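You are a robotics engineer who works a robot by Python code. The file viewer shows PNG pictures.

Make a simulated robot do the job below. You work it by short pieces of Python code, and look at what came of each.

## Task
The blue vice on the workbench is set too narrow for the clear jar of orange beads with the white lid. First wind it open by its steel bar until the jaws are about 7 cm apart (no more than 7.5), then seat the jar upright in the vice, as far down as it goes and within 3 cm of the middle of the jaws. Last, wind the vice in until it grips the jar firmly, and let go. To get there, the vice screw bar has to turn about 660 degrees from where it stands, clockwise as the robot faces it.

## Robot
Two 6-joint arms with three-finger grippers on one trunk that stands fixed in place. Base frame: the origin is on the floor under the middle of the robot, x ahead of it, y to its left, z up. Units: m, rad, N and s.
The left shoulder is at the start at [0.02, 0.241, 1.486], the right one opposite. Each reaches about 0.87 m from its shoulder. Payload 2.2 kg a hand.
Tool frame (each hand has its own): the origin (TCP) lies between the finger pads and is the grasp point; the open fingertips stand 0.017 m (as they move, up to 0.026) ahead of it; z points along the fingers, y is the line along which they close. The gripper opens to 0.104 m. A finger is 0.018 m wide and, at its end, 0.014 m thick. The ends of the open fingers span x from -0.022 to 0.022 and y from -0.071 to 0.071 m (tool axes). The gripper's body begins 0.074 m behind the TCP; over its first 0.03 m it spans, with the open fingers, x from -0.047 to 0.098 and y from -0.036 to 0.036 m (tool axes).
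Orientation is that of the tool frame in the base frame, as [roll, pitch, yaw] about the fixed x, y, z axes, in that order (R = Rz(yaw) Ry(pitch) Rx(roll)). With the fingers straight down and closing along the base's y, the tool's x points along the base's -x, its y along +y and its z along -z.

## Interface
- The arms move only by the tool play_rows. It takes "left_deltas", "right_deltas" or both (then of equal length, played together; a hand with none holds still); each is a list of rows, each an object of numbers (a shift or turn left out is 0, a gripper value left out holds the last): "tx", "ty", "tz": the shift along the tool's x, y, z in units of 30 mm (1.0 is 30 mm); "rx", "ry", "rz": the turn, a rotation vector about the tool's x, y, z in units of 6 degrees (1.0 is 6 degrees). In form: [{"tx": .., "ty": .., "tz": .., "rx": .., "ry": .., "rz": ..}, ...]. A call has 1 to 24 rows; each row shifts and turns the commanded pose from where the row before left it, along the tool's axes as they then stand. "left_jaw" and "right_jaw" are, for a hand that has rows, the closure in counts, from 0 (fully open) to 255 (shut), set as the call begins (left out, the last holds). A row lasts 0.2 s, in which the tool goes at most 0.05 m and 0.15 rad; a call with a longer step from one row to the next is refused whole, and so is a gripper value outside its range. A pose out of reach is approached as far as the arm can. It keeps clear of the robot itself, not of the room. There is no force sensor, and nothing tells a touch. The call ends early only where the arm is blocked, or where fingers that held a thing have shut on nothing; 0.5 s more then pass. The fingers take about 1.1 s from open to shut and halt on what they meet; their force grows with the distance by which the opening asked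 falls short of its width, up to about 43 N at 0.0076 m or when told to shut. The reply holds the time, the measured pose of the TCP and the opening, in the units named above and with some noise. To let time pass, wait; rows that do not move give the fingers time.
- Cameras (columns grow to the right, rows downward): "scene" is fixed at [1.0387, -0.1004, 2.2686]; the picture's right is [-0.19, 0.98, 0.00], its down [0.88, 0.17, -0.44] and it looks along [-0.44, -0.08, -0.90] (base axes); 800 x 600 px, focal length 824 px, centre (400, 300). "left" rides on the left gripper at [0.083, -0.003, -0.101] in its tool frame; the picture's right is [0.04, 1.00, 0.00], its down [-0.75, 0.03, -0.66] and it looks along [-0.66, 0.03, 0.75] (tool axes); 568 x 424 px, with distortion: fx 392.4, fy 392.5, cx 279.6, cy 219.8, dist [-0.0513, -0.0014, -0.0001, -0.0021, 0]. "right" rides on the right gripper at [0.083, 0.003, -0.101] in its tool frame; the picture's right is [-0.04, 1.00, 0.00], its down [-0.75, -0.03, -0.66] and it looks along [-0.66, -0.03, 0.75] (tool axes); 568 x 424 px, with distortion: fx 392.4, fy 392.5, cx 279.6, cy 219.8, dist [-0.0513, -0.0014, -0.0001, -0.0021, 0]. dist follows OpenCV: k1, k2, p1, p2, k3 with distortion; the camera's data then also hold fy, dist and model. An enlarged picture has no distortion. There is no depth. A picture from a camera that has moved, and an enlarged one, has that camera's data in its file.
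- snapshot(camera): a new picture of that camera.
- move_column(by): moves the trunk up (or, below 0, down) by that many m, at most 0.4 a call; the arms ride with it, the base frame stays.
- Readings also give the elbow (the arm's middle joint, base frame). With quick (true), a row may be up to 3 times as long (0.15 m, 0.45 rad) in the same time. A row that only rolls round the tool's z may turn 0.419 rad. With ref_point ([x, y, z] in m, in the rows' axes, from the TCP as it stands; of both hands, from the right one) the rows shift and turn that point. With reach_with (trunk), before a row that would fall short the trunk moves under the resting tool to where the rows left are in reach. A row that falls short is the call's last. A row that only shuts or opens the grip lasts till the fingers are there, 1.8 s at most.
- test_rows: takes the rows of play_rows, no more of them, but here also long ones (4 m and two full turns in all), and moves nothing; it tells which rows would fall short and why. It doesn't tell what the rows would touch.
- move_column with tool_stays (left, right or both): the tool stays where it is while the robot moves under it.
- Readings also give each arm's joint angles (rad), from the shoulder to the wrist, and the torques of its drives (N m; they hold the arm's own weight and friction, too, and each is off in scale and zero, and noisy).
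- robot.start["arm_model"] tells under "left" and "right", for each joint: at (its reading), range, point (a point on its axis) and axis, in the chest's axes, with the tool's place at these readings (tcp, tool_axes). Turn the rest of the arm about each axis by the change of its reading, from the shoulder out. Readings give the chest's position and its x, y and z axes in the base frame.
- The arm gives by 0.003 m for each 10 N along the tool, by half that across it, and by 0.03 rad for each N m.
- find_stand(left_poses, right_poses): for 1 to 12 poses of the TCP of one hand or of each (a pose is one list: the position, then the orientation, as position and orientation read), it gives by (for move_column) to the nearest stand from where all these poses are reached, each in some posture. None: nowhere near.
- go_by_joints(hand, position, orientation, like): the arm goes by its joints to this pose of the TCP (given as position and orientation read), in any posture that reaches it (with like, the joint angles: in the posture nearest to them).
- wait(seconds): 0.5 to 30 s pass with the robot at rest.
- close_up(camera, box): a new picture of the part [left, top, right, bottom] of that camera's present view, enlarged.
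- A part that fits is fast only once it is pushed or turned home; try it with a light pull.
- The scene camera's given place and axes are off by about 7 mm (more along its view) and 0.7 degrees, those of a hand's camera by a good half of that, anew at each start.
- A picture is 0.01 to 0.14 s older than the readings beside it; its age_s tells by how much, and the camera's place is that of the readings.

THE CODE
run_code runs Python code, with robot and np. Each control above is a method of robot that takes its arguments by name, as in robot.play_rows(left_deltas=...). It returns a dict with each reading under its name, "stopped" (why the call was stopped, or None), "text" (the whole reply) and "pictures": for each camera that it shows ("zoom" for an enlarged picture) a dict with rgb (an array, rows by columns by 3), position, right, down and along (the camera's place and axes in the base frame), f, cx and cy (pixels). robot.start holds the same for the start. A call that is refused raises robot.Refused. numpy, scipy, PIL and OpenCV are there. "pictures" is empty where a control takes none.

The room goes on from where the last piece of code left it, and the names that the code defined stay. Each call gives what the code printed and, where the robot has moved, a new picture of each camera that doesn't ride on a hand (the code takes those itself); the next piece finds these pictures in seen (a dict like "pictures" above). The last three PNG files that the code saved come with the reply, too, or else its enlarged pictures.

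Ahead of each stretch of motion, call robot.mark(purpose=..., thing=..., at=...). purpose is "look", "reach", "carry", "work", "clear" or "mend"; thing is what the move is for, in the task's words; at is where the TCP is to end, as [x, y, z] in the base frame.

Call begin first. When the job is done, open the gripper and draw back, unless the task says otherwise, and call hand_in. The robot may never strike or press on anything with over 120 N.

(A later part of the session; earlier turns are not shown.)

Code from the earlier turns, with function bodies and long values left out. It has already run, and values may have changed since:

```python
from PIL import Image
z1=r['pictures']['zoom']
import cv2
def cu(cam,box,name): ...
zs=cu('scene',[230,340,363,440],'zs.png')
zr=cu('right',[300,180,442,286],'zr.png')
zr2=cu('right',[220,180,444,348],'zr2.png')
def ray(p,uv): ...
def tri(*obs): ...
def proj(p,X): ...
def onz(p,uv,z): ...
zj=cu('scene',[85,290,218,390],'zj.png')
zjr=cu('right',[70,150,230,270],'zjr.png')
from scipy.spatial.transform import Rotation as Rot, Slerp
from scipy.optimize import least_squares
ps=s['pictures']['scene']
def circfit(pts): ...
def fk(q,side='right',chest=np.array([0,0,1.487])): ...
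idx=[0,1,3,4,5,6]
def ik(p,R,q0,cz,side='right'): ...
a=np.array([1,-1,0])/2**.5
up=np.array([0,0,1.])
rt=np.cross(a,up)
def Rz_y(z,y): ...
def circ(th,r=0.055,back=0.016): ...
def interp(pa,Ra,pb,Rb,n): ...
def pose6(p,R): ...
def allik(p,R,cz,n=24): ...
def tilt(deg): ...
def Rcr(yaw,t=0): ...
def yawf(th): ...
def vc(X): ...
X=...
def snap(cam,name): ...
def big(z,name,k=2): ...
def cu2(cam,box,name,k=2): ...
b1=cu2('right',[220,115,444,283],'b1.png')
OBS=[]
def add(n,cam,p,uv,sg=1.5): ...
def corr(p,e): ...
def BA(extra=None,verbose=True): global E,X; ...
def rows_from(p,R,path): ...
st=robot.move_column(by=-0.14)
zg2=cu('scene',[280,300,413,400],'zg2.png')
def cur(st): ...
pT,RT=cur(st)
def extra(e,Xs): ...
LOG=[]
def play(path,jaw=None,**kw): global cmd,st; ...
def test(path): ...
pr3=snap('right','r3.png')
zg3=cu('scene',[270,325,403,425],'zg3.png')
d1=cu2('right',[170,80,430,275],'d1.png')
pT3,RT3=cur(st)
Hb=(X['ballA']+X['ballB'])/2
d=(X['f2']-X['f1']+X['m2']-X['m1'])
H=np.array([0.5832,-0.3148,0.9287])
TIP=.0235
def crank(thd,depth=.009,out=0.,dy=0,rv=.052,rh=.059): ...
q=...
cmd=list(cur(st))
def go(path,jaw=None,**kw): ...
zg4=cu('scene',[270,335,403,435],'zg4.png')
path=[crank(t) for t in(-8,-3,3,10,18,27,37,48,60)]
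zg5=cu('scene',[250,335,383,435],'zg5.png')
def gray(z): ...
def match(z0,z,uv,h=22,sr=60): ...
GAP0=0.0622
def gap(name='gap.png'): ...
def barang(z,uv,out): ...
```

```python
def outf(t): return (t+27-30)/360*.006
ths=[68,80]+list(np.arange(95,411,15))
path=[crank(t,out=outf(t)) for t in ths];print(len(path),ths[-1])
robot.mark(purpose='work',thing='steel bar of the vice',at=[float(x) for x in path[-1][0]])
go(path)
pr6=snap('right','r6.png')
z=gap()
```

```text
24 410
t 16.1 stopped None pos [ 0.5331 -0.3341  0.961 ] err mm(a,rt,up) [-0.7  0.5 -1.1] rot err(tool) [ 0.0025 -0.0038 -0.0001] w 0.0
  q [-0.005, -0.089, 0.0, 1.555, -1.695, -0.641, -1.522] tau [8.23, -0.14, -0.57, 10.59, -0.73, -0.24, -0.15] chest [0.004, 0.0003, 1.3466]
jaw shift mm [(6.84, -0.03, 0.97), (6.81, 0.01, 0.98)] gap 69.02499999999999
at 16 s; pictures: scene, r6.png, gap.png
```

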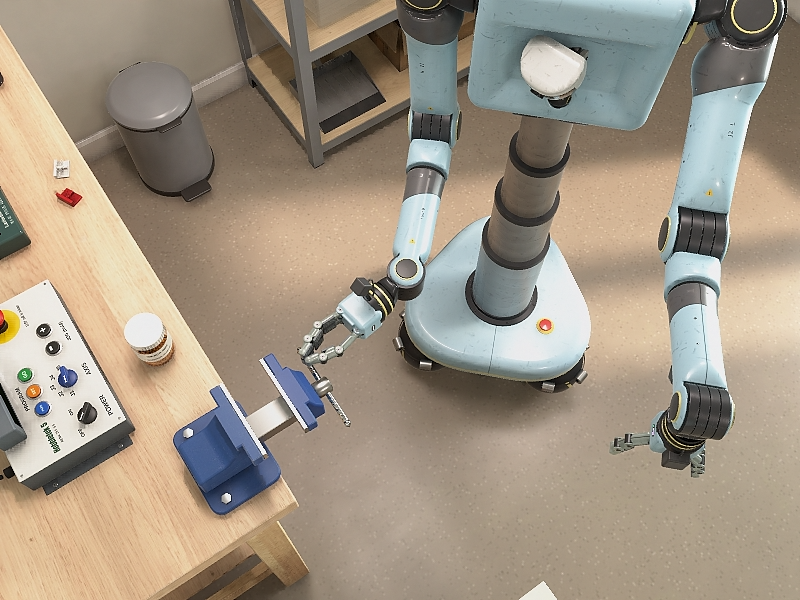

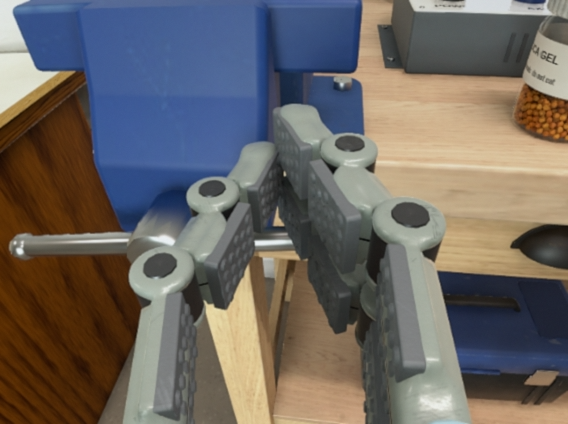

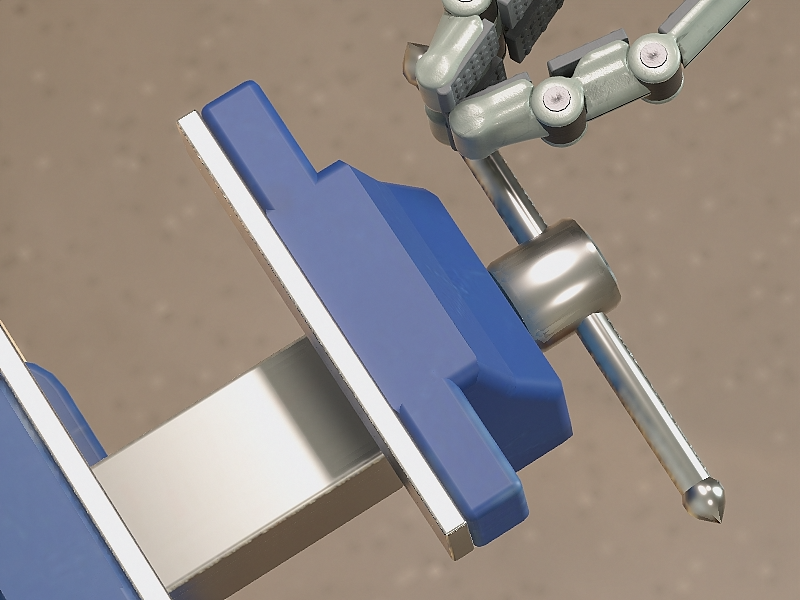

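```python
print(barang(z,(704,498),.0068))
g1=cu('scene',[195,365,328,465],'g1.png')
# rectified top view of the jaws at the height of their tops
from scipy.ndimage import map_coordinates
def rect(z,cam,c,e1,e2,s1,s2,res=.0002):
    p=corr(z,E[cam]);U,V=np.meshgrid(np.arange(-s1,s1,res),np.arange(-s2,s2,res));W=c+U[...,None]*e1+V[...,None]*e2-p['position']
    x=W@p['right']/(W@p['along'])*p['f']+p['cx']-.5;y=W@p['down']/(W@p['along'])*p['f']+p['cy']-.5
    return cv2.remap(z['rgb'],x.astype(np.float32),y.astype(np.float32),cv2.INTER_CUBIC)
ja=np.radians(44.53);jw2=np.array([np.cos(ja),np.sin(ja),0]);a2=np.array([np.sin(ja),-np.cos(ja),0])
Fm=(X['f1']+X['f2'])/2
im=rect(g1,'s',Fm-a2*.035,jw2,a2,.085,.06,.00015);Image.fromarray(im).save('rect.png')
for c0 in(150,850):
    pf=im[:,c0:c0+120].astype(float).mean(1);g=np.abs(np.gradient(pf,axis=0)).sum(1)
    print([(round((i*.00015-.06-.035)*1e3,2),int(g[i])) for i in range(1,len(g)-1) if g[i]>g[i-1] and g[i]>g[i+1] and g[i]>15])
j6=cu2('right',[400,0,568,150],'j6.png',1)
```

```text
(np.float64(261.75), np.float64(1.501920067957224))
[(-75.05, 27), (-74.45, 113), (-68.9, 97), (-68.3, 33), (-66.35, 17), (-0.65, 131), (-0.05, 174), (0.4, 175), (6.1, 133), (6.7, 103), (7.15, 38), (7.75, 21), (9.25, 20), (9.85, 20), (23.2, 25)]
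[(-93.5, 111), (-78.5, 25), (-76.1, 15), (-75.8, 39), (-75.2, 155), (-69.65, 109), (-69.2, 91), (-67.55, 16), (-67.1, 75), (-6.35, 46), (-0.35, 171), (5.35, 126), (5.95, 99), (6.4, 37), (7.0, 18), (8.5, 15), (9.1, 21), (22.45, 18)]
at 16 s; pictures: g1.png, rect.png, j6.png
```

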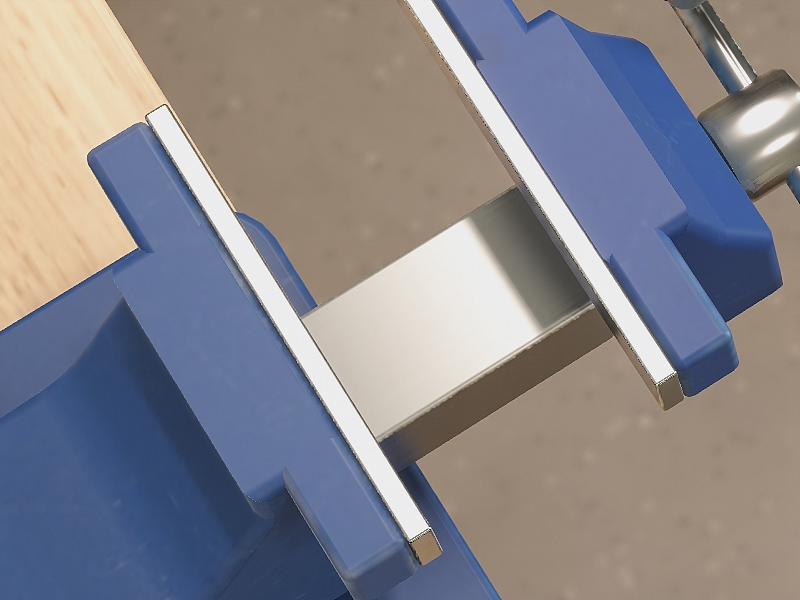

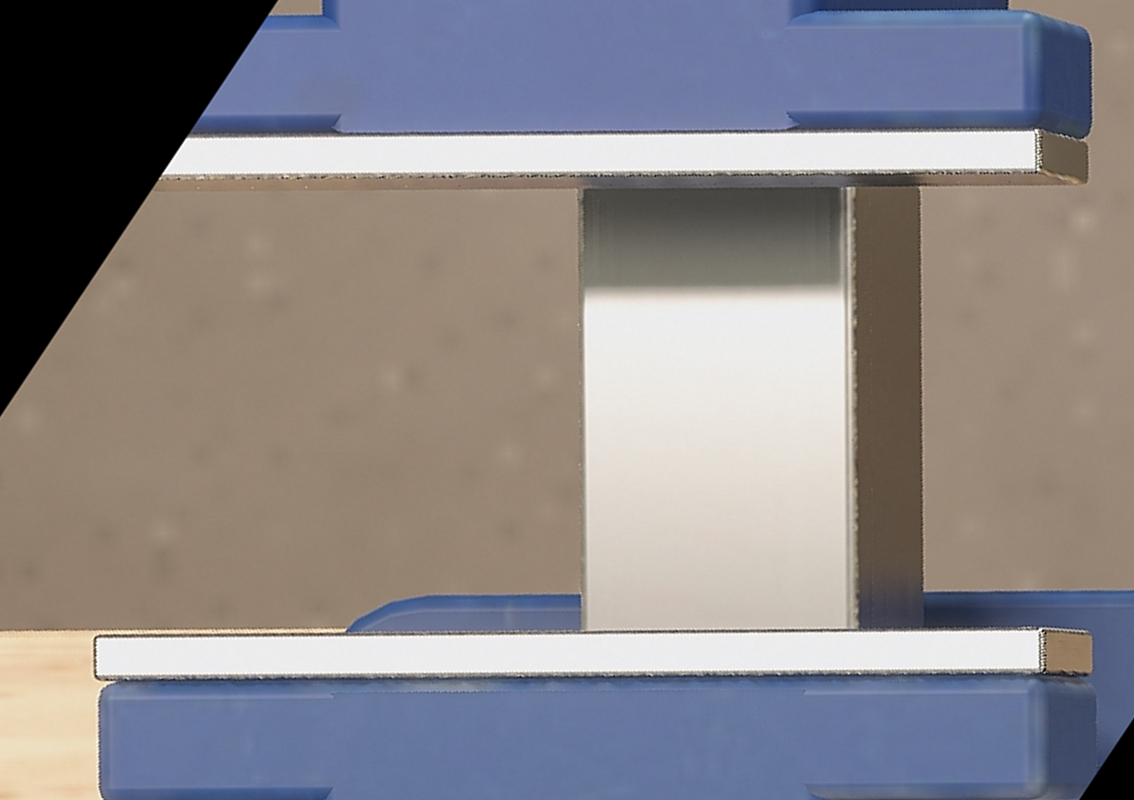

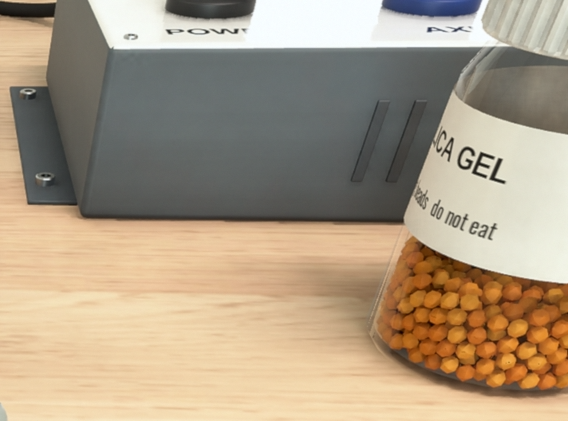

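```python
GAP0=.0613
ths=[418]+list(np.arange(432,657,16))+[665,670]
path=[crank(t,out=outf(t)) for t in ths];print(len(path),ths)
robot.mark(purpose='work',thing='steel bar of the vice',at=[float(x) for x in path[-1][0]])
go(path)
pr7=snap('right','r7.png')
z=gap()
```

```text
18 [418, np.int64(432), np.int64(448), np.int64(464), np.int64(480), np.int64(496), np.int64(512), np.int64(528), np.int64(544), np.int64(560), np.int64(576), np.int64(592), np.int64(608), np.int64(624), np.int64(640), np.int64(656), 665, 670]
t 20.1 stopped None pos [ 0.5924 -0.2708  0.9625] err mm(a,rt,up) [-0.7 -1.2  0.4] rot err(tool) [-0.001  -0.0047  0.0007] w 0.0
  q [0.094, -0.129, 0.0, 1.438, -1.799, -0.419, -1.457] tau [12.56, 0.15, -0.41, 11.68, -0.79, -0.52, -0.04] chest [0.0039, 0.0008, 1.3467]
jaw shift mm [(11.17, 0.01, 0.96), (11.16, 0.01, 0.96)] gap 72.465
at 20 s; pictures: scene, r7.png, gap.png
```

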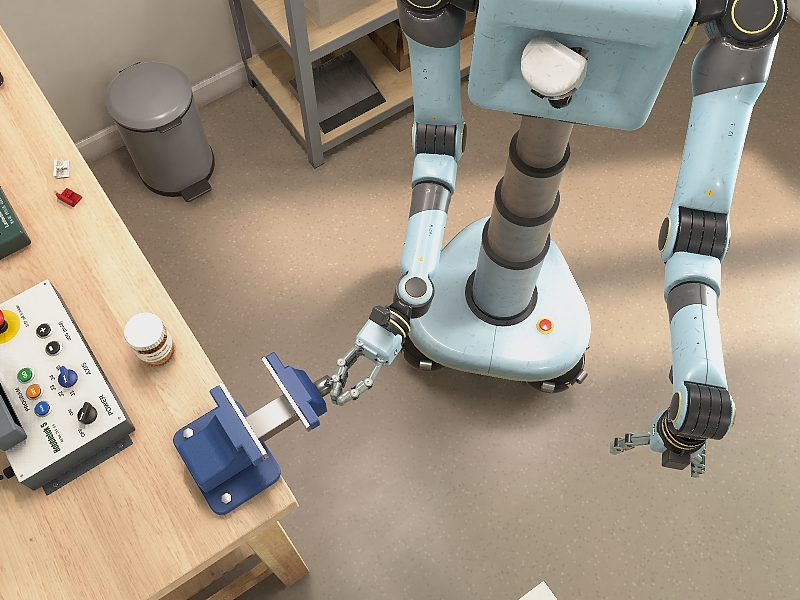

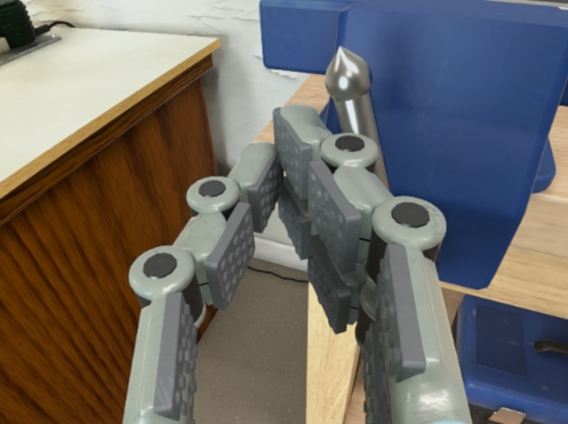

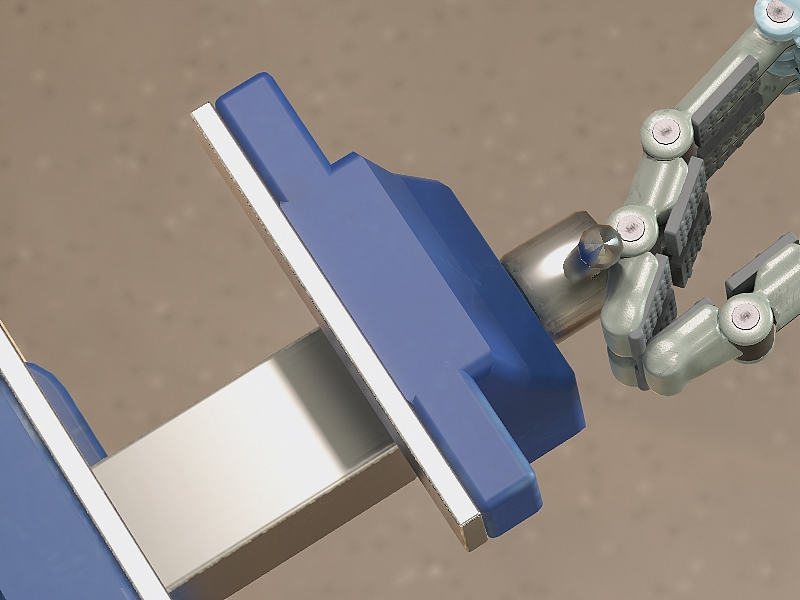

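```python
print('bar',barang(z,(600,247),.0112))
S=lambda p:corr(p,E['s']);Rr=lambda p:corr(p,E['r'])
Lc=X['lid']
def raydist(p,uv,c):
    o,d=ray(p,uv);n=np.cross(d,up);n/=np.linalg.norm(n);t=((c-o)[:2]@d[:2])/(d[:2]@d[:2]);return round(float((o-c)@n),4),round(float(o[2]+t*d[2]),4)
print('lid',circfit([onz(S(zj),uv,Lc[2]) for uv in [(237,255),(365,136),(467,220),(340,343),(280,168),(430,305)]])[:2],circfit([onz(Rr(zjr),uv,Lc[2]) for uv in [(275,369),(357,315),(230,221),(153,275),(190,342)]])[:2])
print('sil',[raydist(S(zj),uv,Lc) for uv in[(305,385),(508,262)]],[raydist(Rr(zjr),uv,Lc) for uv in[(203,145),(390,215)]],[raydist(Rr(j6),uv,Lc) for uv in[(428,155),(404,218)]])
def oncyl(p,uv,c,r):
    o,d=ray(p,uv);oo=(o-c)[:2];A=d[:2]@d[:2];B=oo@d[:2];C=oo@oo-r*r;t=(-B-np.sqrt(B*B-A*C))/A;return round(float(o[2]+t*d[2]),4)
print('bottom',oncyl(Rr(zjr),(335,52),Lc,.033),oncyl(S(zj),(490,454),Lc,.033),oncyl(Rr(j6),(500,394),Lc,.033))
print('lid lower edge',oncyl(Rr(zjr),(285,198),Lc,.0327),oncyl(S(zj),(420,347),Lc,.0327),oncyl(Rr(j6),(540,56),Lc,.0327))
print('label',oncyl(Rr(j6),(540,128),Lc,.033),oncyl(Rr(j6),(520,279),Lc,.033))
# slide: its top edges must lie either side of the jaws' middle
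for zz in(.94,.945,.95,.955):
    print(zz,[round(float((onz(S(g1),uv,zz)-Fm)@jw2),4) for uv in[(400,256),(480,377)]])
print('slide corner',tri((S(z1),(357,262)),(Rr(zr2),(233,226))))
print('plate bottom',[ (lambda o,d:o+d*((Fm-o)@a2)/(d@a2))(*ray(Rr(p),uv)) for p,uv in[(b1,(282,313)),(b1,(1036,476)),(zr2,(233,226)),(zr2,(281,261))]],Fm)
# control box near edge
print('box',tri((S(ps),(135,429)),(Rr(j6),(110,46))),onz(S(ps),(48,280),.945))
```

```text
bar (np.float64(342.25), np.float64(2.0673783254305986))
lid (array([ 0.5523, -0.6287]), np.float64(0.032319886842506466)) (array([ 0.5546, -0.6281]), np.float64(0.03256428077792988))
sil [(-0.0339, 0.9244), (0.0335, 0.9228)] [(0.0332, 0.9238), (-0.034, 0.9256)] [(-0.034, 0.934), (-0.0341, 0.9159)]
bottom 0.8857 0.8843 0.8838
lid lower edge 0.9674 0.9659 0.9673
label 0.9525 0.9164
0.94 [-0.0232, 0.0199]
0.945 [-0.0213, 0.0216]
0.95 [-0.0194, 0.0233]
0.955 [-0.0176, 0.025]
slide corner (array([ 0.6617, -0.4282,  0.947 ]), [0.0041, 0.0041])
plate bottom [array([ 0.7287, -0.3625,  0.9844]), array([ 0.6271, -0.4625,  0.9847]), array([ 0.6576, -0.4325,  0.952 ]), array([ 0.6846, -0.4059,  0.9552])] [ 0.6781 -0.4123  1.0073]
box (array([ 0.7051, -0.6091,  0.9403]), [0.0103, 0.0103]) [ 0.4773 -0.8435  0.945 ]
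at 20 s; pictures: none, as the robot has not moved
```

```python
from scipy.interpolate import PchipInterpolator
from scipy.spatial.transform import RotationSpline
rt2=np.cross(a2,up)
def Rg(t,yaw=0):
    t=np.radians(t);return Rot.from_euler('z',np.radians(yaw)).as_matrix()@Rz_y(a2*np.cos(t)-up*np.sin(t),rt2)
def W(aa,rr,zz): return np.r_[(H+a2*aa+rt2*rr)[:2],zz]
def V(p): return np.array([(p-H)@a2,(p-H)@rt2,p[2]])
def ang(R): z=R[:,2];return np.degrees(np.arcsin(-z[2])),np.degrees(np.arctan2(-z@rt2,z@a2))
def spl(keys):
    k=np.array(keys,float);f=PchipInterpolator(k[:,0],k[:,1:]);return [(W(*v[:3]),Rg(v[3],v[4])) for v in f(np.arange(1,int(k[-1,0])+1))]
off=H-Hb;print('off',off)
Jc=np.array([.5535,-.6284,0.943])+off
RG60=Rg(60);G=Jc-RG60[:,2]*.012;PG=G-RG60[:,2]*.085
print(V(cmd[0]),ang(cmd[1]),V(G),V(PG))
def handpts(w):
    pts=[[x,sg*(w/2+y),z] for x in(-.024,0,.024) for sg in(-1,1) for y,z in[(0,.024),(.013,.022),(.017,.008),(.027,-.005),(.02,-.02),(.036-w*.2,-.034)]]
    pts+=[[x,y,z] for x in(-.047,0,.098) for y in(-.04,0,.04) for z in(-.074,-.11,-.16,-.21)]
    return np.array(pts)
def clear(p,R,w,out,bar):
    Q=np.array([V(p+R@x) for x in handpts(w)])
    def box(lo,hi): return np.linalg.norm(np.maximum(0,np.maximum(np.array(lo)-Q,Q-np.array(hi))),axis=1).min()
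    c=np.array([-out,0,H[2]]);u=np.array([0,np.sin(np.radians(bar)),np.cos(np.radians(bar))]);t=np.clip((Q-c)@u,-.078,.078)
    return np.round([np.linalg.norm(Q-c-t[:,None]*u,axis=1).min()-.005,min(box([.016-out,-.037,.9],[.2,.037,.96]),box([.03-out,-.037,.9],[.2,.037,1.008]),box([.048-out,-.072,.98],[.16,.072,1.008])),box([.125,-.15,.8],[.8,2,.885])],3)
v0=V(cmd[0]);t0,y0=ang(cmd[1]);vg=V(PG)
keys=[[0,*v0,t0,y0],[1,v0[0]-.008,v0[1]+.001,v0[2],1,y0+1.5],[3,v0[0]-.03,v0[1]+.012,v0[2]+.012,7,y0+4],[6,-.062,.04,1.025,23,22],[9,-.02,.135,1.07,39,14],[12,.07,.22,1.08,53,5],[14,.128,vg[1]-.002,1.055,59,1],[16,*vg,60,0]]
path=spl(keys);q=np.array(st['right_joint angles'])
for i,(p,R) in enumerate(path):
    q,e=ik(p,R,q,1.347);print(V(p),clear(p,R,min(.104,max(0,i-6)*.022),.011,342),q[idx].round(2))
test(path);print(np.max([np.linalg.norm([r['tx'],r['ty'],r['tz']])*.03 for r in rows_from(*cmd,path)]),np.max([np.linalg.norm([r['rx'],r['ry'],r['rz']])*.1047 for r in rows_from(*cmd,path)]))
```

```text
off [ 0.0008  0.0011 -0.0005]
[-0.0242 -0.0362  0.9621] (np.float64(-0.0), np.float64(22.471369012287152)) [0.1965 0.2397 0.9529] [0.154  0.2397 1.0265]
[-0.0322 -0.0352  0.9621] [0.003 0.012 0.142] [ 0.07 -0.13  1.46 -1.76 -0.39 -1.5 ]
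[-0.0444 -0.0314  0.966 ] [0.007 0.024 0.156] [ 0.03 -0.14  1.55 -1.53 -0.36 -1.74]
[-0.0542 -0.0242  0.9741] [0.01  0.036 0.169] [-0.01 -0.15  1.66 -1.17 -0.37 -2.11]
[-0.0582 -0.0095  0.9876] [0.017 0.042 0.179] [-0.04 -0.15  1.78 -0.85 -0.49 -2.43]
[-0.061   0.0139  1.0066] [0.034 0.051 0.192] [-0.06 -0.13  1.93 -0.65 -0.68 -2.63]
[-0.062  0.04   1.025] [0.054 0.058 0.204] [-0.05 -0.09  2.05 -0.53 -0.9  -2.72]
[-0.0554  0.0693  1.0425] [0.081 0.064 0.21 ] [-0.03  0.01  2.15 -0.43 -1.13 -2.72]
[-0.0394  0.1028  1.0594] [0.104 0.072 0.209] [ 0.02  0.19  2.2  -0.29 -1.37 -2.64]
[-0.02   0.135  1.07 ] [0.125 0.073 0.203] [ 0.07  0.39  2.21 -0.12 -1.54 -2.51]
[0.0053 0.1674 1.075 ] [0.144 0.074 0.193] [ 0.1   0.61  2.17  0.1  -1.62 -2.36]
[0.0378 0.1988 1.0786] [0.164 0.081 0.18 ] [ 0.12  0.8   2.08  0.31 -1.62 -2.24]
[0.07 0.22 1.08] [0.182 0.093 0.171] [ 0.18  0.88  1.95  0.44 -1.61 -2.24]
[0.1019 0.2317 1.0708] [0.201 0.098 0.155] [ 0.26  0.87  1.8   0.47 -1.6  -2.31]
[0.128  0.2377 1.055 ] [0.215 0.095 0.137] [ 0.33  0.82  1.65  0.45 -1.57 -2.38]
[0.1442 0.2392 1.0412] [0.222 0.092 0.123] [ 0.37  0.79  1.56  0.43 -1.54 -2.42]
[0.154  0.2397 1.0265] [0.225 0.089 0.109] [ 0.38  0.77  1.49  0.4  -1.5  -2.45]
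every row is in reach
0.045351206559621084 0.10632295220654008
at 20 s; pictures: scene
```

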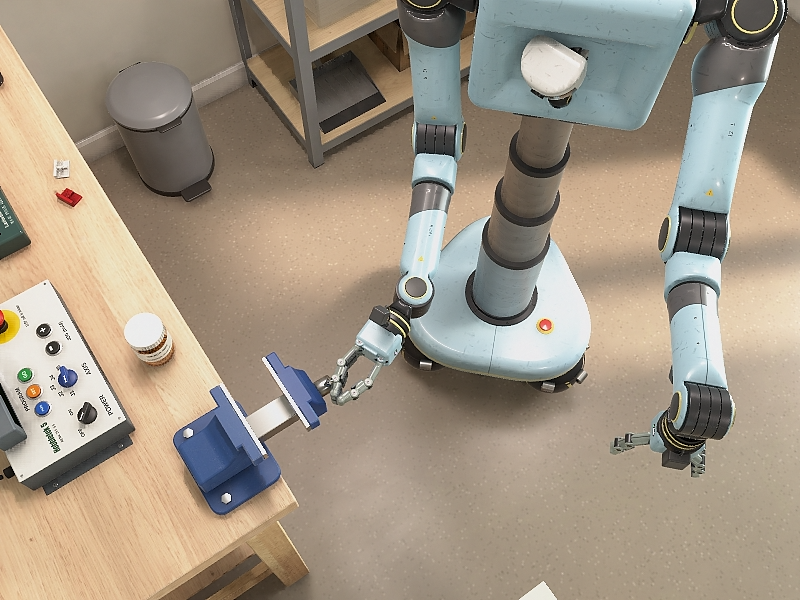

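```python
def mk(pu,th,p): robot.mark(purpose=pu,thing=th,at=[float(x) for x in p])
mk('clear','steel bar of the vice',path[5][0]);go(path[:6])
mk('reach','clear jar of orange beads',G);go(path[6:],0)
pr8=snap('right','r8.png')
z=gap()
j8=cu2('right',[160,60,420,255],'j8.png')
```

```text
t 21.7 stopped None pos [ 0.5122 -0.2984  1.0258] err mm(a,rt,up) [ 0.5 -0.9  0.8] rot err(tool) [ 0.0055 -0.0064 -0.0026] w 0.0
  q [-0.049, -0.091, 0.0, 2.068, -0.518, -0.911, -2.73] tau [8.52, -0.69, -0.45, 9.99, -0.4, 1.06, -0.05] chest [0.0041, 0.0004, 1.3467]
t 24.2 stopped None pos [ 0.5209 -0.593   1.0263] err mm(a,rt,up) [ 0.7 -0.2 -0.2] rot err(tool) [ 0.0012 -0.0046 -0.0031] w 0.1036
  q [0.384, 0.778, 0.0, 1.508, 0.421, -1.503, -2.445] tau [11.71, 12.53, -0.54, 6.87, -0.53, 0.45, -0.07] chest [0.0039, 0.0003, 1.3467]
jaw shift mm [(11.16, -0.01, 0.96), (11.16, 0.01, 0.96)] gap 72.46
at 24 s; pictures: scene, r8.png, gap.png, j8.png
```

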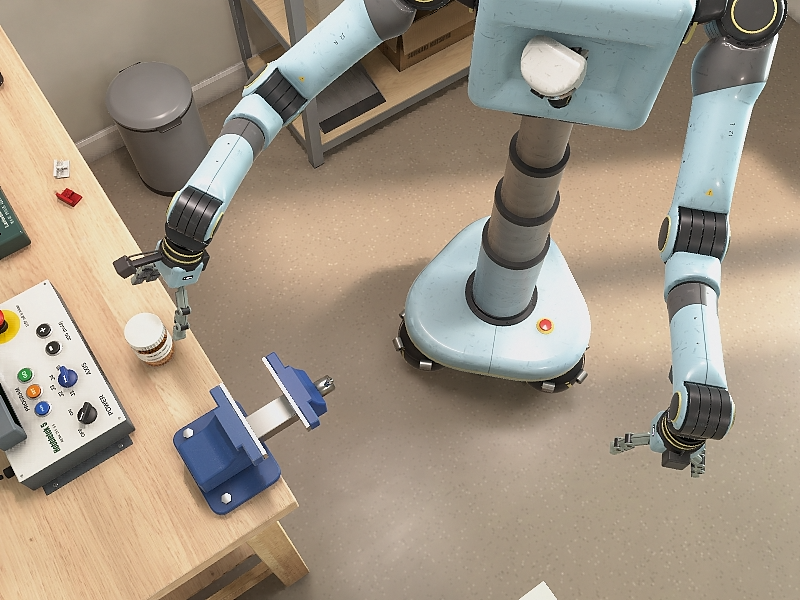

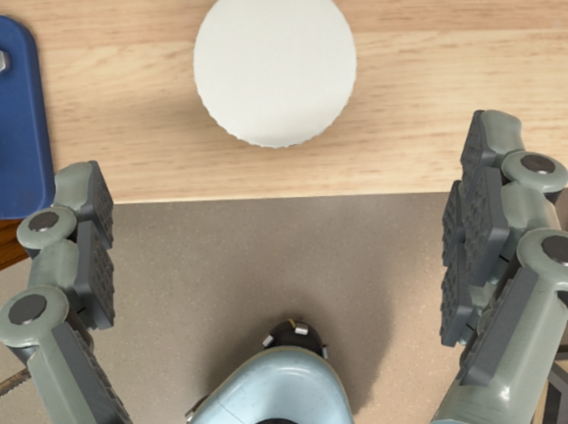

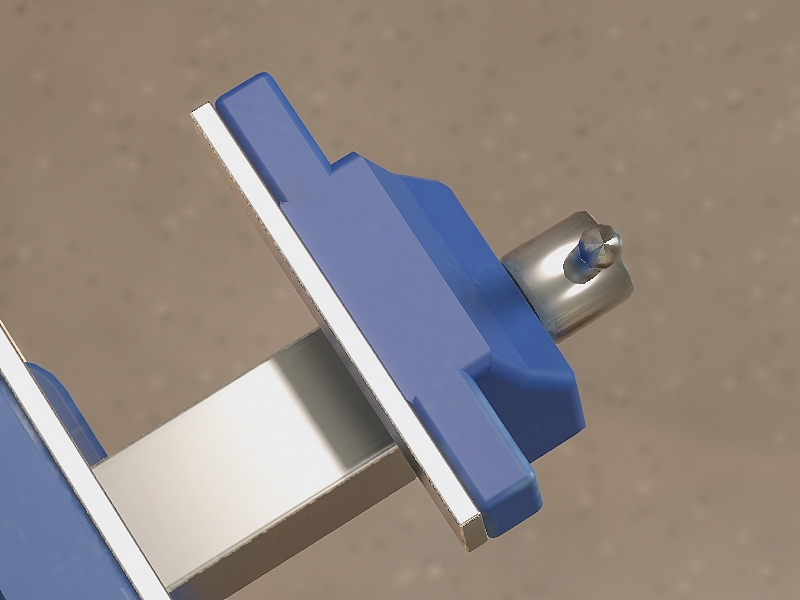

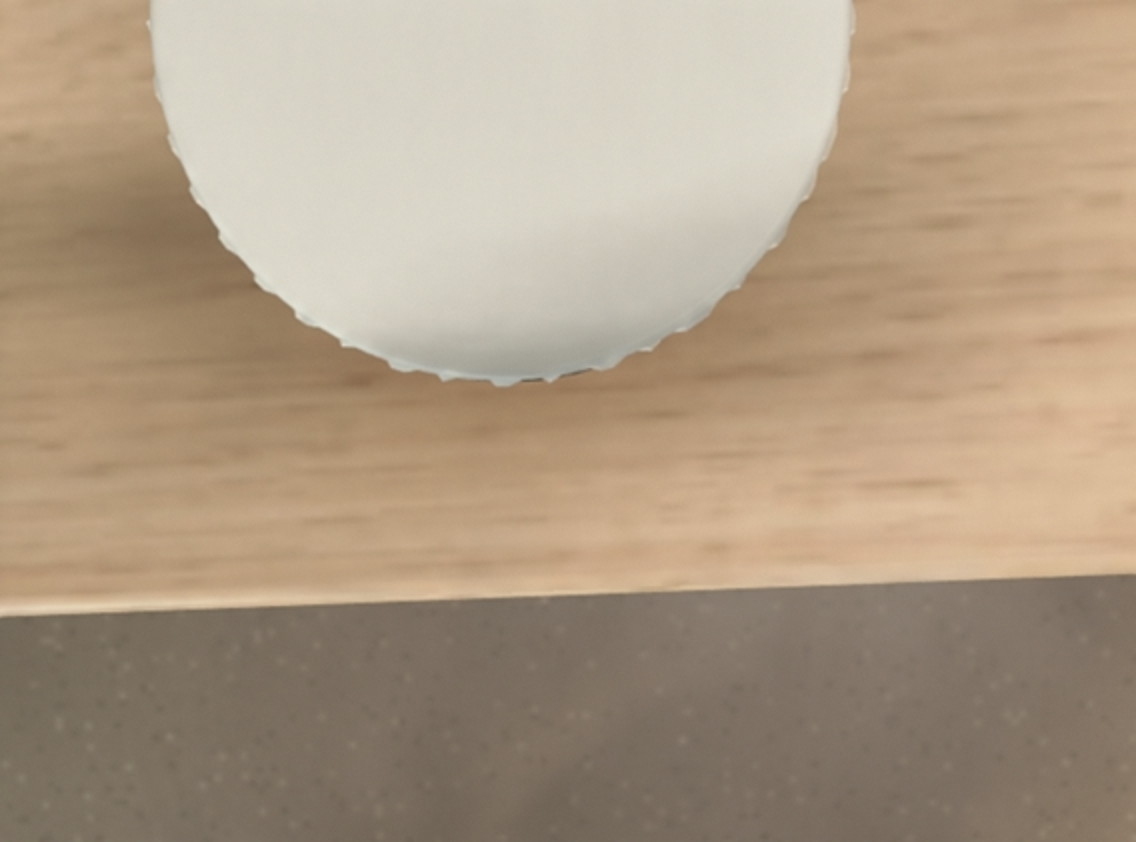

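```python
pts=[(193,62),(357,66),(275,147),(218,0),(332,0),(215,119),(335,120)]
for zz in(.976,.98):
    c,r_,e=circfit([onz(Rr(pr8),uv,zz) for uv in pts]);print(c,r_,e,V(np.r_[c,zz]),V(Jc))
Cv=Fm-a2*(.0725/2+.0003);print('vice centre',V(Cv),V(Cv+off))
vG=V(G);vC=V(Cv+off);dA=V(G)[0]-V(Jc)[0]
test([(G,RG60),(G+up*.14,RG60),(W(vC[0]+dA,vC[1],vG[2]+.14),RG60),(W(vC[0]+dA,vC[1],vG[2]+.06),RG60)])
```

```text
[ 0.5582 -0.6317] 0.0343061814297073 [ 0.0001 -0.      0.      0.     -0.     -0.0001  0.    ] [0.2084 0.24   0.976 ] [0.2025 0.2397 0.9425]
[ 0.5577 -0.6312] 0.03350962955277833 [ 0.0001 -0.      0.      0.     -0.     -0.0001  0.    ] [0.2077 0.2401 0.98  ] [0.2025 0.2397 0.9425]
vice centre [0.0995 0.0007 1.0073] [ 0.0993 -0.0006  1.0068]
every row is in reach
at 24 s; pictures: scene
```

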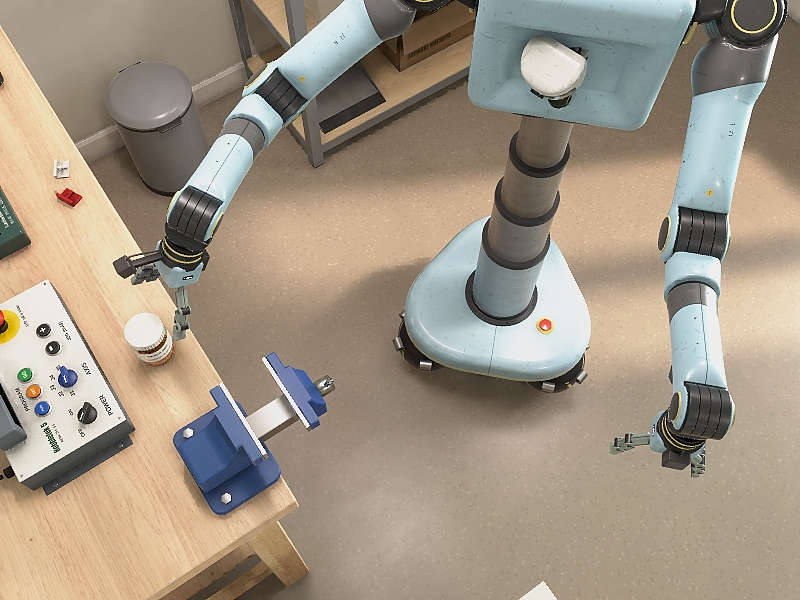

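```python
zg8=cu('scene',[100,248,233,348],'zg8.png')
pT8,RT8=cur(st)
f8=cu2('right',[0,150,250,338],'f8.png')
```

```text
at 24 s; pictures: zg8.png, f8.png
```

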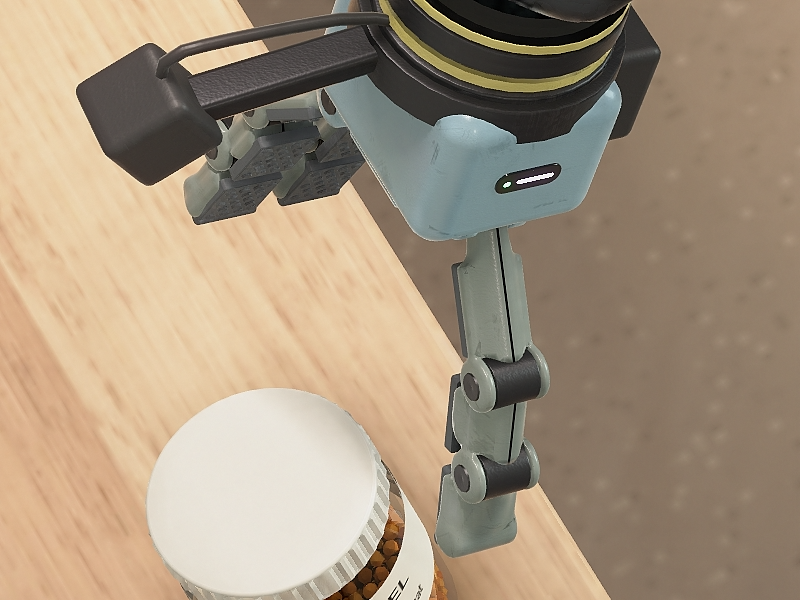

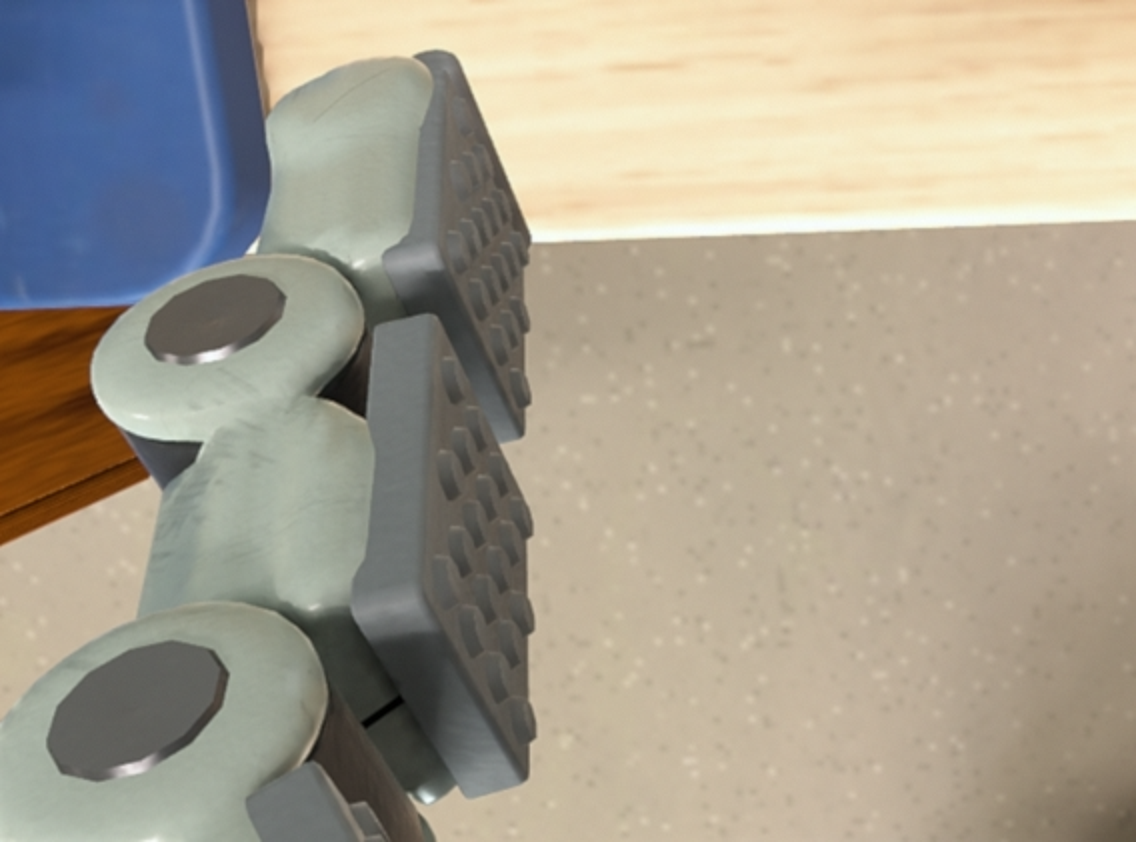

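```python
c,r_,e=circfit([onz(Rr(pr8),uv,.98) for uv in pts]);add('lid','r',pr8,proj(Rr(pr8),np.r_[c,.98]),1.0)
P4=cur(LOG[1][1]);P5=cur(LOG[2][1])
# tool-fixed points: index, side(-1 single,+1 two)
TO=[(0,-1,'s',zg3,(pT3,RT3),(469,229)),(0,1,'s',zg3,(pT3,RT3),(362,129)),(1,-1,'s',zg3,(pT3,RT3),(560,172)),(1,1,'s',zg3,(pT3,RT3),(409,38)),
(0,-1,'s',zg4,P4,(401,265)),(0,1,'s',zg4,P4,(292,168)),(1,-1,'s',zg4,P4,(491,206)),(1,1,'s',zg4,P4,(336,75)),
(0,-1,'s',zg5,P5,(406,134)),(0,1,'s',zg5,P5,(317,24)),(1,-1,'s',zg5,P5,(502,93)),
(0,-1,'r',d1,(pT3,RT3),(188,471)),(0,1,'r',d1,(pT3,RT3),(777,275)),(1,-1,'r',pr3,(pT3,RT3),(158,264)),(1,1,'r',d1,(pT3,RT3),(1038,580)),
(2,-1,'s',zg2,(pT,RT),(582,320)),(2,1,'s',zg2,(pT,RT),(202,82)),(3,-1,'s',zg2,(pT,RT),(609,223)),(3,1,'s',zg2,(pT,RT),(287,19)),
(2,-1,'s',zg8,(pT8,RT8),(461,478)),(3,-1,'s',zg8,(pT8,RT8),(470,386)),
(2,-1,'r',f8,(pT8,RT8),(215,316)),(3,-1,'r',f8,(pT8,RT8),(138,706)),(2,1,'r',pr8,(pT8,RT8),(538,163))]
def BA2():
    global E,X,TP
    names=sorted({o[0] for o in OBS});n=len(names)
    x0=np.r_[np.zeros(12),np.concatenate([X[k] for k in names]),.0105,.0235,.019,-.005,.028,-.034,.062,-.01,.058,-.04]
    def f(x):
        e={'s':x[:6],'r':x[6:12]};Xs={k:x[12+3*i:15+3*i] for i,k in enumerate(names)};t=x[12+3*n:]
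        r=[x[:3]/[.005,.005,.008],x[3:6]/.008,x[6:9]/.003,x[9:12]/.0045,[(t[0]-.0105)/.001,(t[1]-t[0]-.013)/.0005]]
        for k,c,p,uv,sg in OBS: r.append((proj(corr(p,e[c]),Xs[k])-uv)/sg)
        for i,sd,c,p,(pp,RR),uv in TO: r.append((proj(corr(p,e[c]),pp+RR@[t[(sd+1)//2],sd*t[2+2*i],t[3+2*i]])-uv)/(2 if c=='s' else p['f']/400))
        r.append([(Xs['m1'][2]-Xs['m2'][2])/.0003,(Xs['f1'][2]-Xs['f2'][2])/.0003,(Xs['f1'][2]-Xs['m1'][2])/.0003])
        return np.concatenate(r)
    r=least_squares(f,x0);x=r.x;C=np.sqrt(np.diag(np.linalg.inv(r.jac.T@r.jac)))
    E={'s':x[:6],'r':x[6:12]};X={k:x[12+3*i:15+3*i] for i,k in enumerate(names)};TP=x[12+3*n:]
    print('rms',np.sqrt(np.mean(r.fun[12:]**2)),np.abs(r.fun[12:]).max(),E,TP)
    for i,k in enumerate(names):print(k,X[k],V(X[k]),C[12+3*i:15+3*i])
E_old,X_old=E,X
BA2()
print(V((X['ballA']+X['ballB'])/2),np.linalg.norm(X['ballA']-X['ballB']));d=(X['f2']-X['f1']+X['m2']-X['m1']);print('jaw dir deg',np.degrees(np.arctan2(d[1],d[0])))
```

```text
rms 0.945970857807927 2.428773957699438 {'s': array([ 0.0029,  0.0007,  0.0024, -0.0054,  0.0042, -0.0053]), 'r': array([-0.0012, -0.0012,  0.0123, -0.0074,  0.0032,  0.0094])} [ 0.0097  0.0219  0.0189 -0.0023  0.0273 -0.0309  0.0637 -0.0121  0.0543
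 -0.0411]
ballA [ 0.5596 -0.3428  0.9905] [0.0034 0.0364 0.9905] [0.0005 0.0003 0.0005]
ballB [ 0.6128 -0.2895  0.861 ] [ 0.0028 -0.0389  0.861 ] [0.0007 0.0003 0.0009]
bolt [ 0.6979 -0.5244  0.9   ] [0.2299 0.0652 0.9   ] [0.0007 0.0006 0.001 ]
f1 [ 0.6311 -0.4622  1.0037] [0.1387 0.0693 1.0037] [0.0006 0.0004 0.0004]
f2 [ 0.732  -0.3625  1.0037] [ 0.1383 -0.0726  1.0037] [0.0007 0.0005 0.0005]
hub [ 0.5783 -0.3084  0.9266] [-0.008  -0.001   0.9266] [0.0007 0.0003 0.0008]
lid [ 0.5576 -0.6288  0.9759] [0.2059 0.2385 0.9759] [0.0004 0.0004 0.001 ]
m1 [ 0.5876 -0.418   1.0037] [0.0766 0.0692 1.0037] [0.0005 0.0004 0.0004]
m2 [ 0.6883 -0.318   1.0039] [ 0.076  -0.0727  1.0039] [0.0007 0.0004 0.0004]
[ 0.0031 -0.0012  0.9258] 0.1497763536866278
jaw dir deg 44.72144261011444
at 24 s; pictures: none, as the robot has not moved
```

```python
H=(X['ballA']+X['ballB'])/2;Hb=H.copy();TIP=.026;Fm=(X['f1']+X['f2'])/2;ZJ=1.0038
ja=np.radians(44.72);jw2=np.array([np.cos(ja),np.sin(ja),0]);a2=np.array([np.sin(ja),-np.cos(ja),0]);rt2=np.cross(a2,up)
Lc=X['lid']
print('bottom',oncyl(Rr(zjr),(335,52),Lc,.033),oncyl(S(zj),(490,454),Lc,.033),oncyl(Rr(j6),(500,394),Lc,.033))
print('sil',[raydist(S(zj),uv,Lc) for uv in[(305,385),(508,262)]],[raydist(Rr(zjr),uv,Lc) for uv in[(203,145),(390,215)]],[raydist(Rr(j6),uv,Lc) for uv in[(428,155),(404,218)]])
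for zz in(.938,.942,.946): print(zz,[round(float((onz(S(g1),uv,zz)-Fm)@jw2),4) for uv in[(400,256),(480,377)]])
print([ V((lambda o,d:o+d*((Fm+rt2*.0212-o)@rt2)/(d@rt2))(*ray(Rr(p),uv))) for p,uv in[(zr2,(233,226)),(zr,(47,362)),(zr,(115,315))]])
Jc=np.r_[Lc[:2],.939];RG60=Rg(60);G=Jc-RG60[:,2]*.011
path=[(cmd[0]+(G-cmd[0])*t,RG60) for t in(.12,.32,.55,.76,.92,1)]
mk('reach','clear jar of orange beads',G);go(path)
pr9=snap('right','r9.png')
zg9=cu('scene',[90,270,223,370],'zg9.png')
```

```text
bottom 0.8811 0.8799 0.8802
sil [(-0.0334, 0.9203), (0.034, 0.918)] [(0.0332, 0.919), (-0.0341, 0.9213)] [(-0.0327, 0.9305), (-0.0327, 0.9124)]
0.938 [-0.0221, 0.0208]
0.942 [-0.0206, 0.0222]
0.946 [-0.0191, 0.0236]
[array([0.142 , 0.0212, 0.94  ]), array([0.144 , 0.0212, 0.9398]), array([0.1119, 0.0212, 0.9397])]
t 25.9 stopped None pos [ 0.5545 -0.6256  0.9463] err mm(a,rt,up) [ 1.1 -0.1 -2.2] rot err(tool) [ 0.0005 -0.0046 -0.002 ] w 0.1036
  q [0.497, 0.654, 0.0, 1.126, 0.309, -1.239, -2.592] tau [13.49, 12.21, -0.36, 8.24, -0.43, 0.54, -0.06] chest [0.0042, 0.0003, 1.3467]
at 26 s; pictures: scene, r9.png, zg9.png
```

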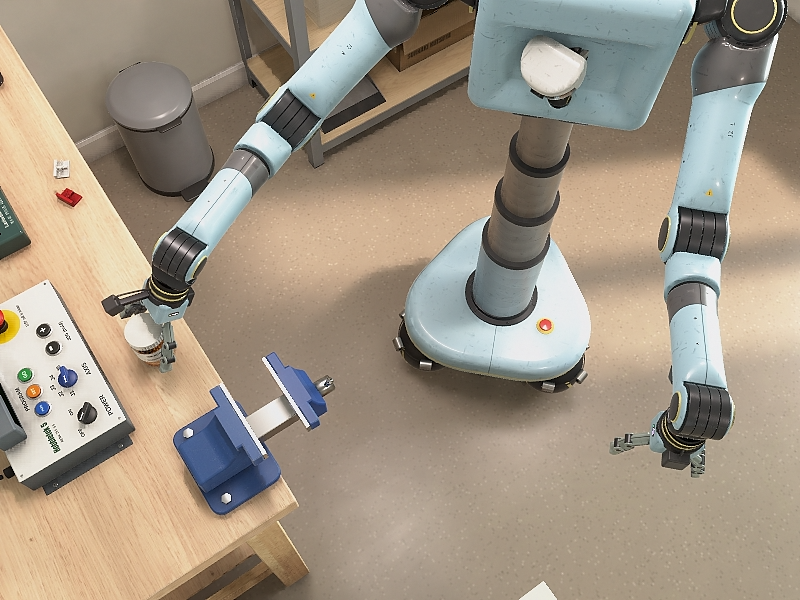

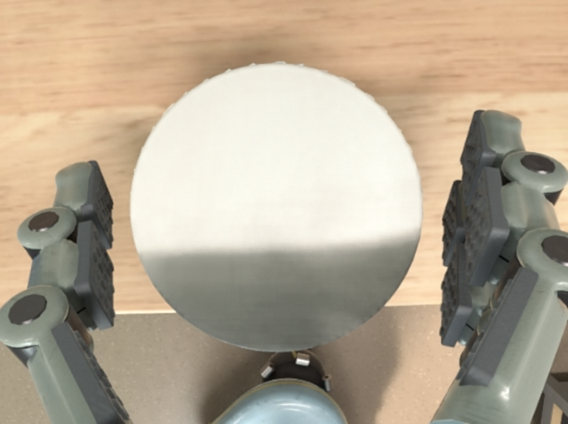

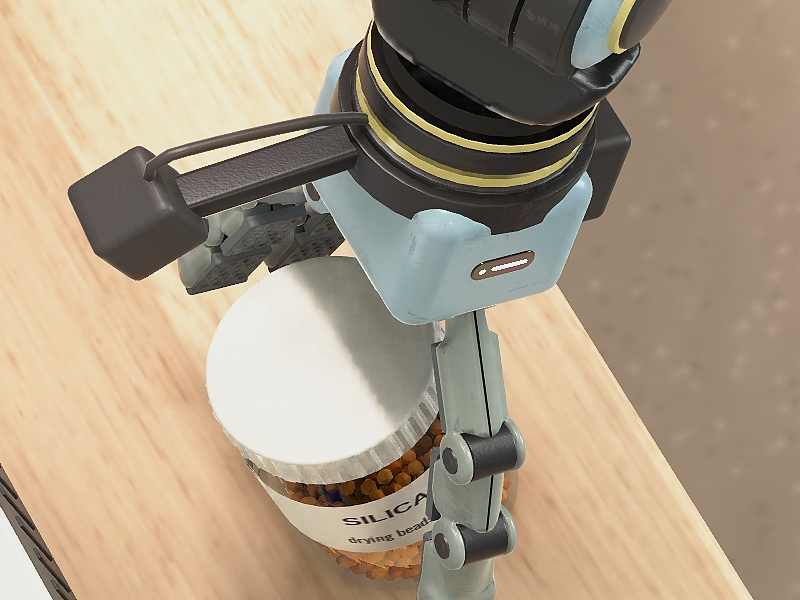

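```python
go([tuple(cmd)],125)
pr10=snap('right','r10.png')
zg10=cu('scene',[90,285,223,385],'zg10.png')
```

```text
t 26.8 stopped None pos [ 0.5534 -0.6244  0.949 ] err mm(a,rt,up) [-0.6 -0.1  0.5] rot err(tool) [ 0.0005 -0.0046 -0.002 ] w 0.0689
  q [0.497, 0.654, 0.0, 1.127, 0.309, -1.241, -2.592] tau [13.07, 12.45, -0.45, 8.25, -0.24, 0.48, -0.1] chest [0.0039, 0.0003, 1.3467]
at 27 s; pictures: scene, r10.png, zg10.png
```

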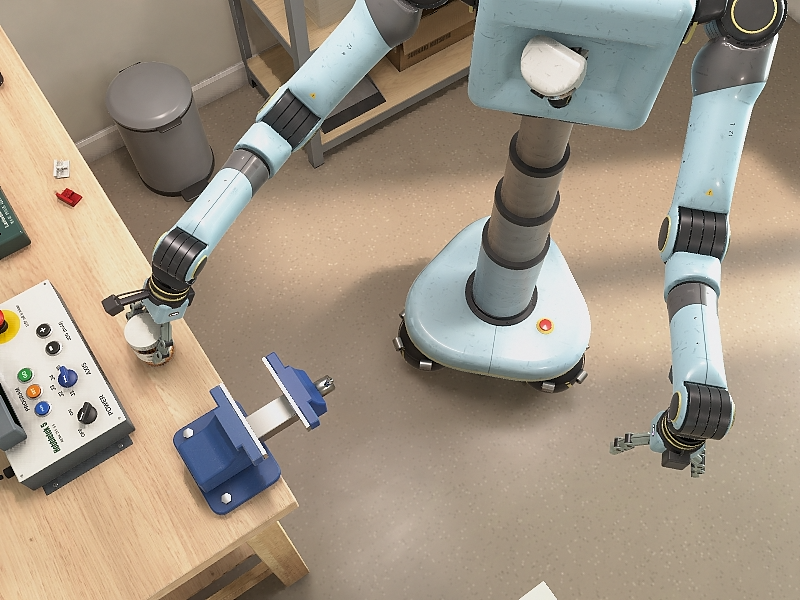

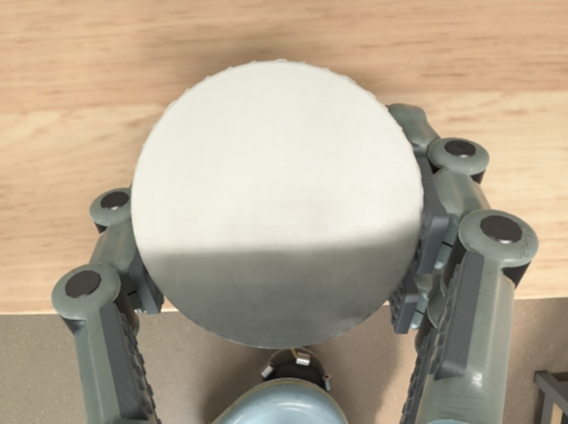

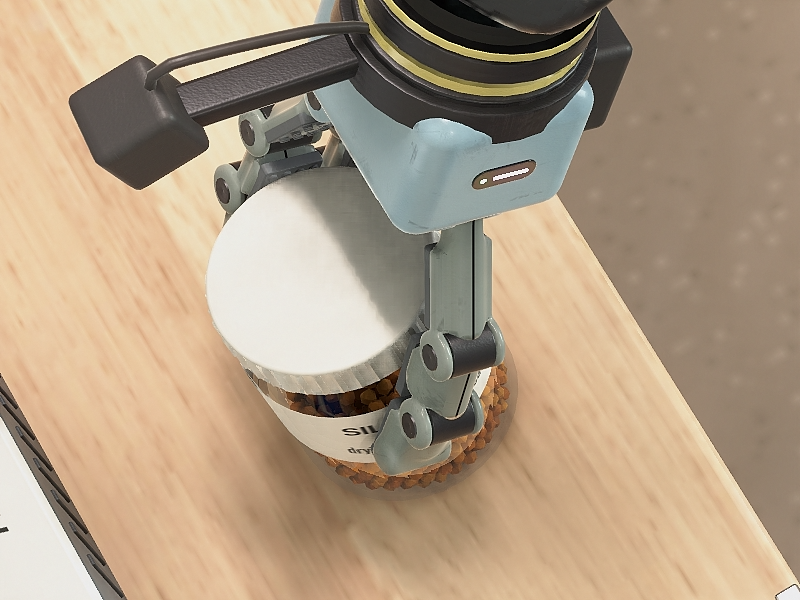

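```python
def lidfit(p,zl):
    g=p['rgb'].astype(int);hsv=cv2.cvtColor(p['rgb'],cv2.COLOR_RGB2HSV);return hsv
vG=V(G);vJ=V(Jc);dA=vG[0]-vJ[0]
vC=V(Fm-a2*(.0725/2+.0004));print(vG,vJ,vC)
aT=vC[0]+dA
keys=[[0,*vG,60,0],[1,vG[0],vG[1],vG[2]+.008,60,0],[3,vG[0]-.003,vG[1]-.003,vG[2]+.055,60,0],[6,vG[0]-.03,.19,1.08,60,0],[8,vG[0]-.06,.125,1.098,60,0],[11,aT+.008,.025,1.095,60,0],[13,aT,vC[1],1.084,60,0]]
path=spl(keys)
mk('carry','clear jar of orange beads',W(aT,vC[1],1.008));go(path[:3])
pr11=snap('right','r11.png')
dd=np.abs(pr11['rgb'][150:330,150:410].astype(int)-pr10['rgb'][150:330,150:410]).mean();print('diff',dd)
zg11=cu('scene',[80,265,213,365],'zg11.png')
```

```text
[0.1965 0.2403 0.9485] [0.202  0.2403 0.939 ] [ 0.0988 -0.      1.0037]
t 27.9 stopped None pos [ 0.5549 -0.6194  1.0031] err mm(a,rt,up) [-0.1 -1.7 -0.4] rot err(tool) [-0.0015 -0.0066 -0.002 ] w 0.0689
  q [0.52, 0.702, 0.0, 1.251, 0.342, -1.388, -2.574] tau [14.76, 12.54, -0.55, 7.84, -0.46, 0.59, -0.14] chest [0.0042, 0.0001, 1.3466]
diff 7.660213675213675
at 28 s; pictures: scene, r11.png, zg11.png
```

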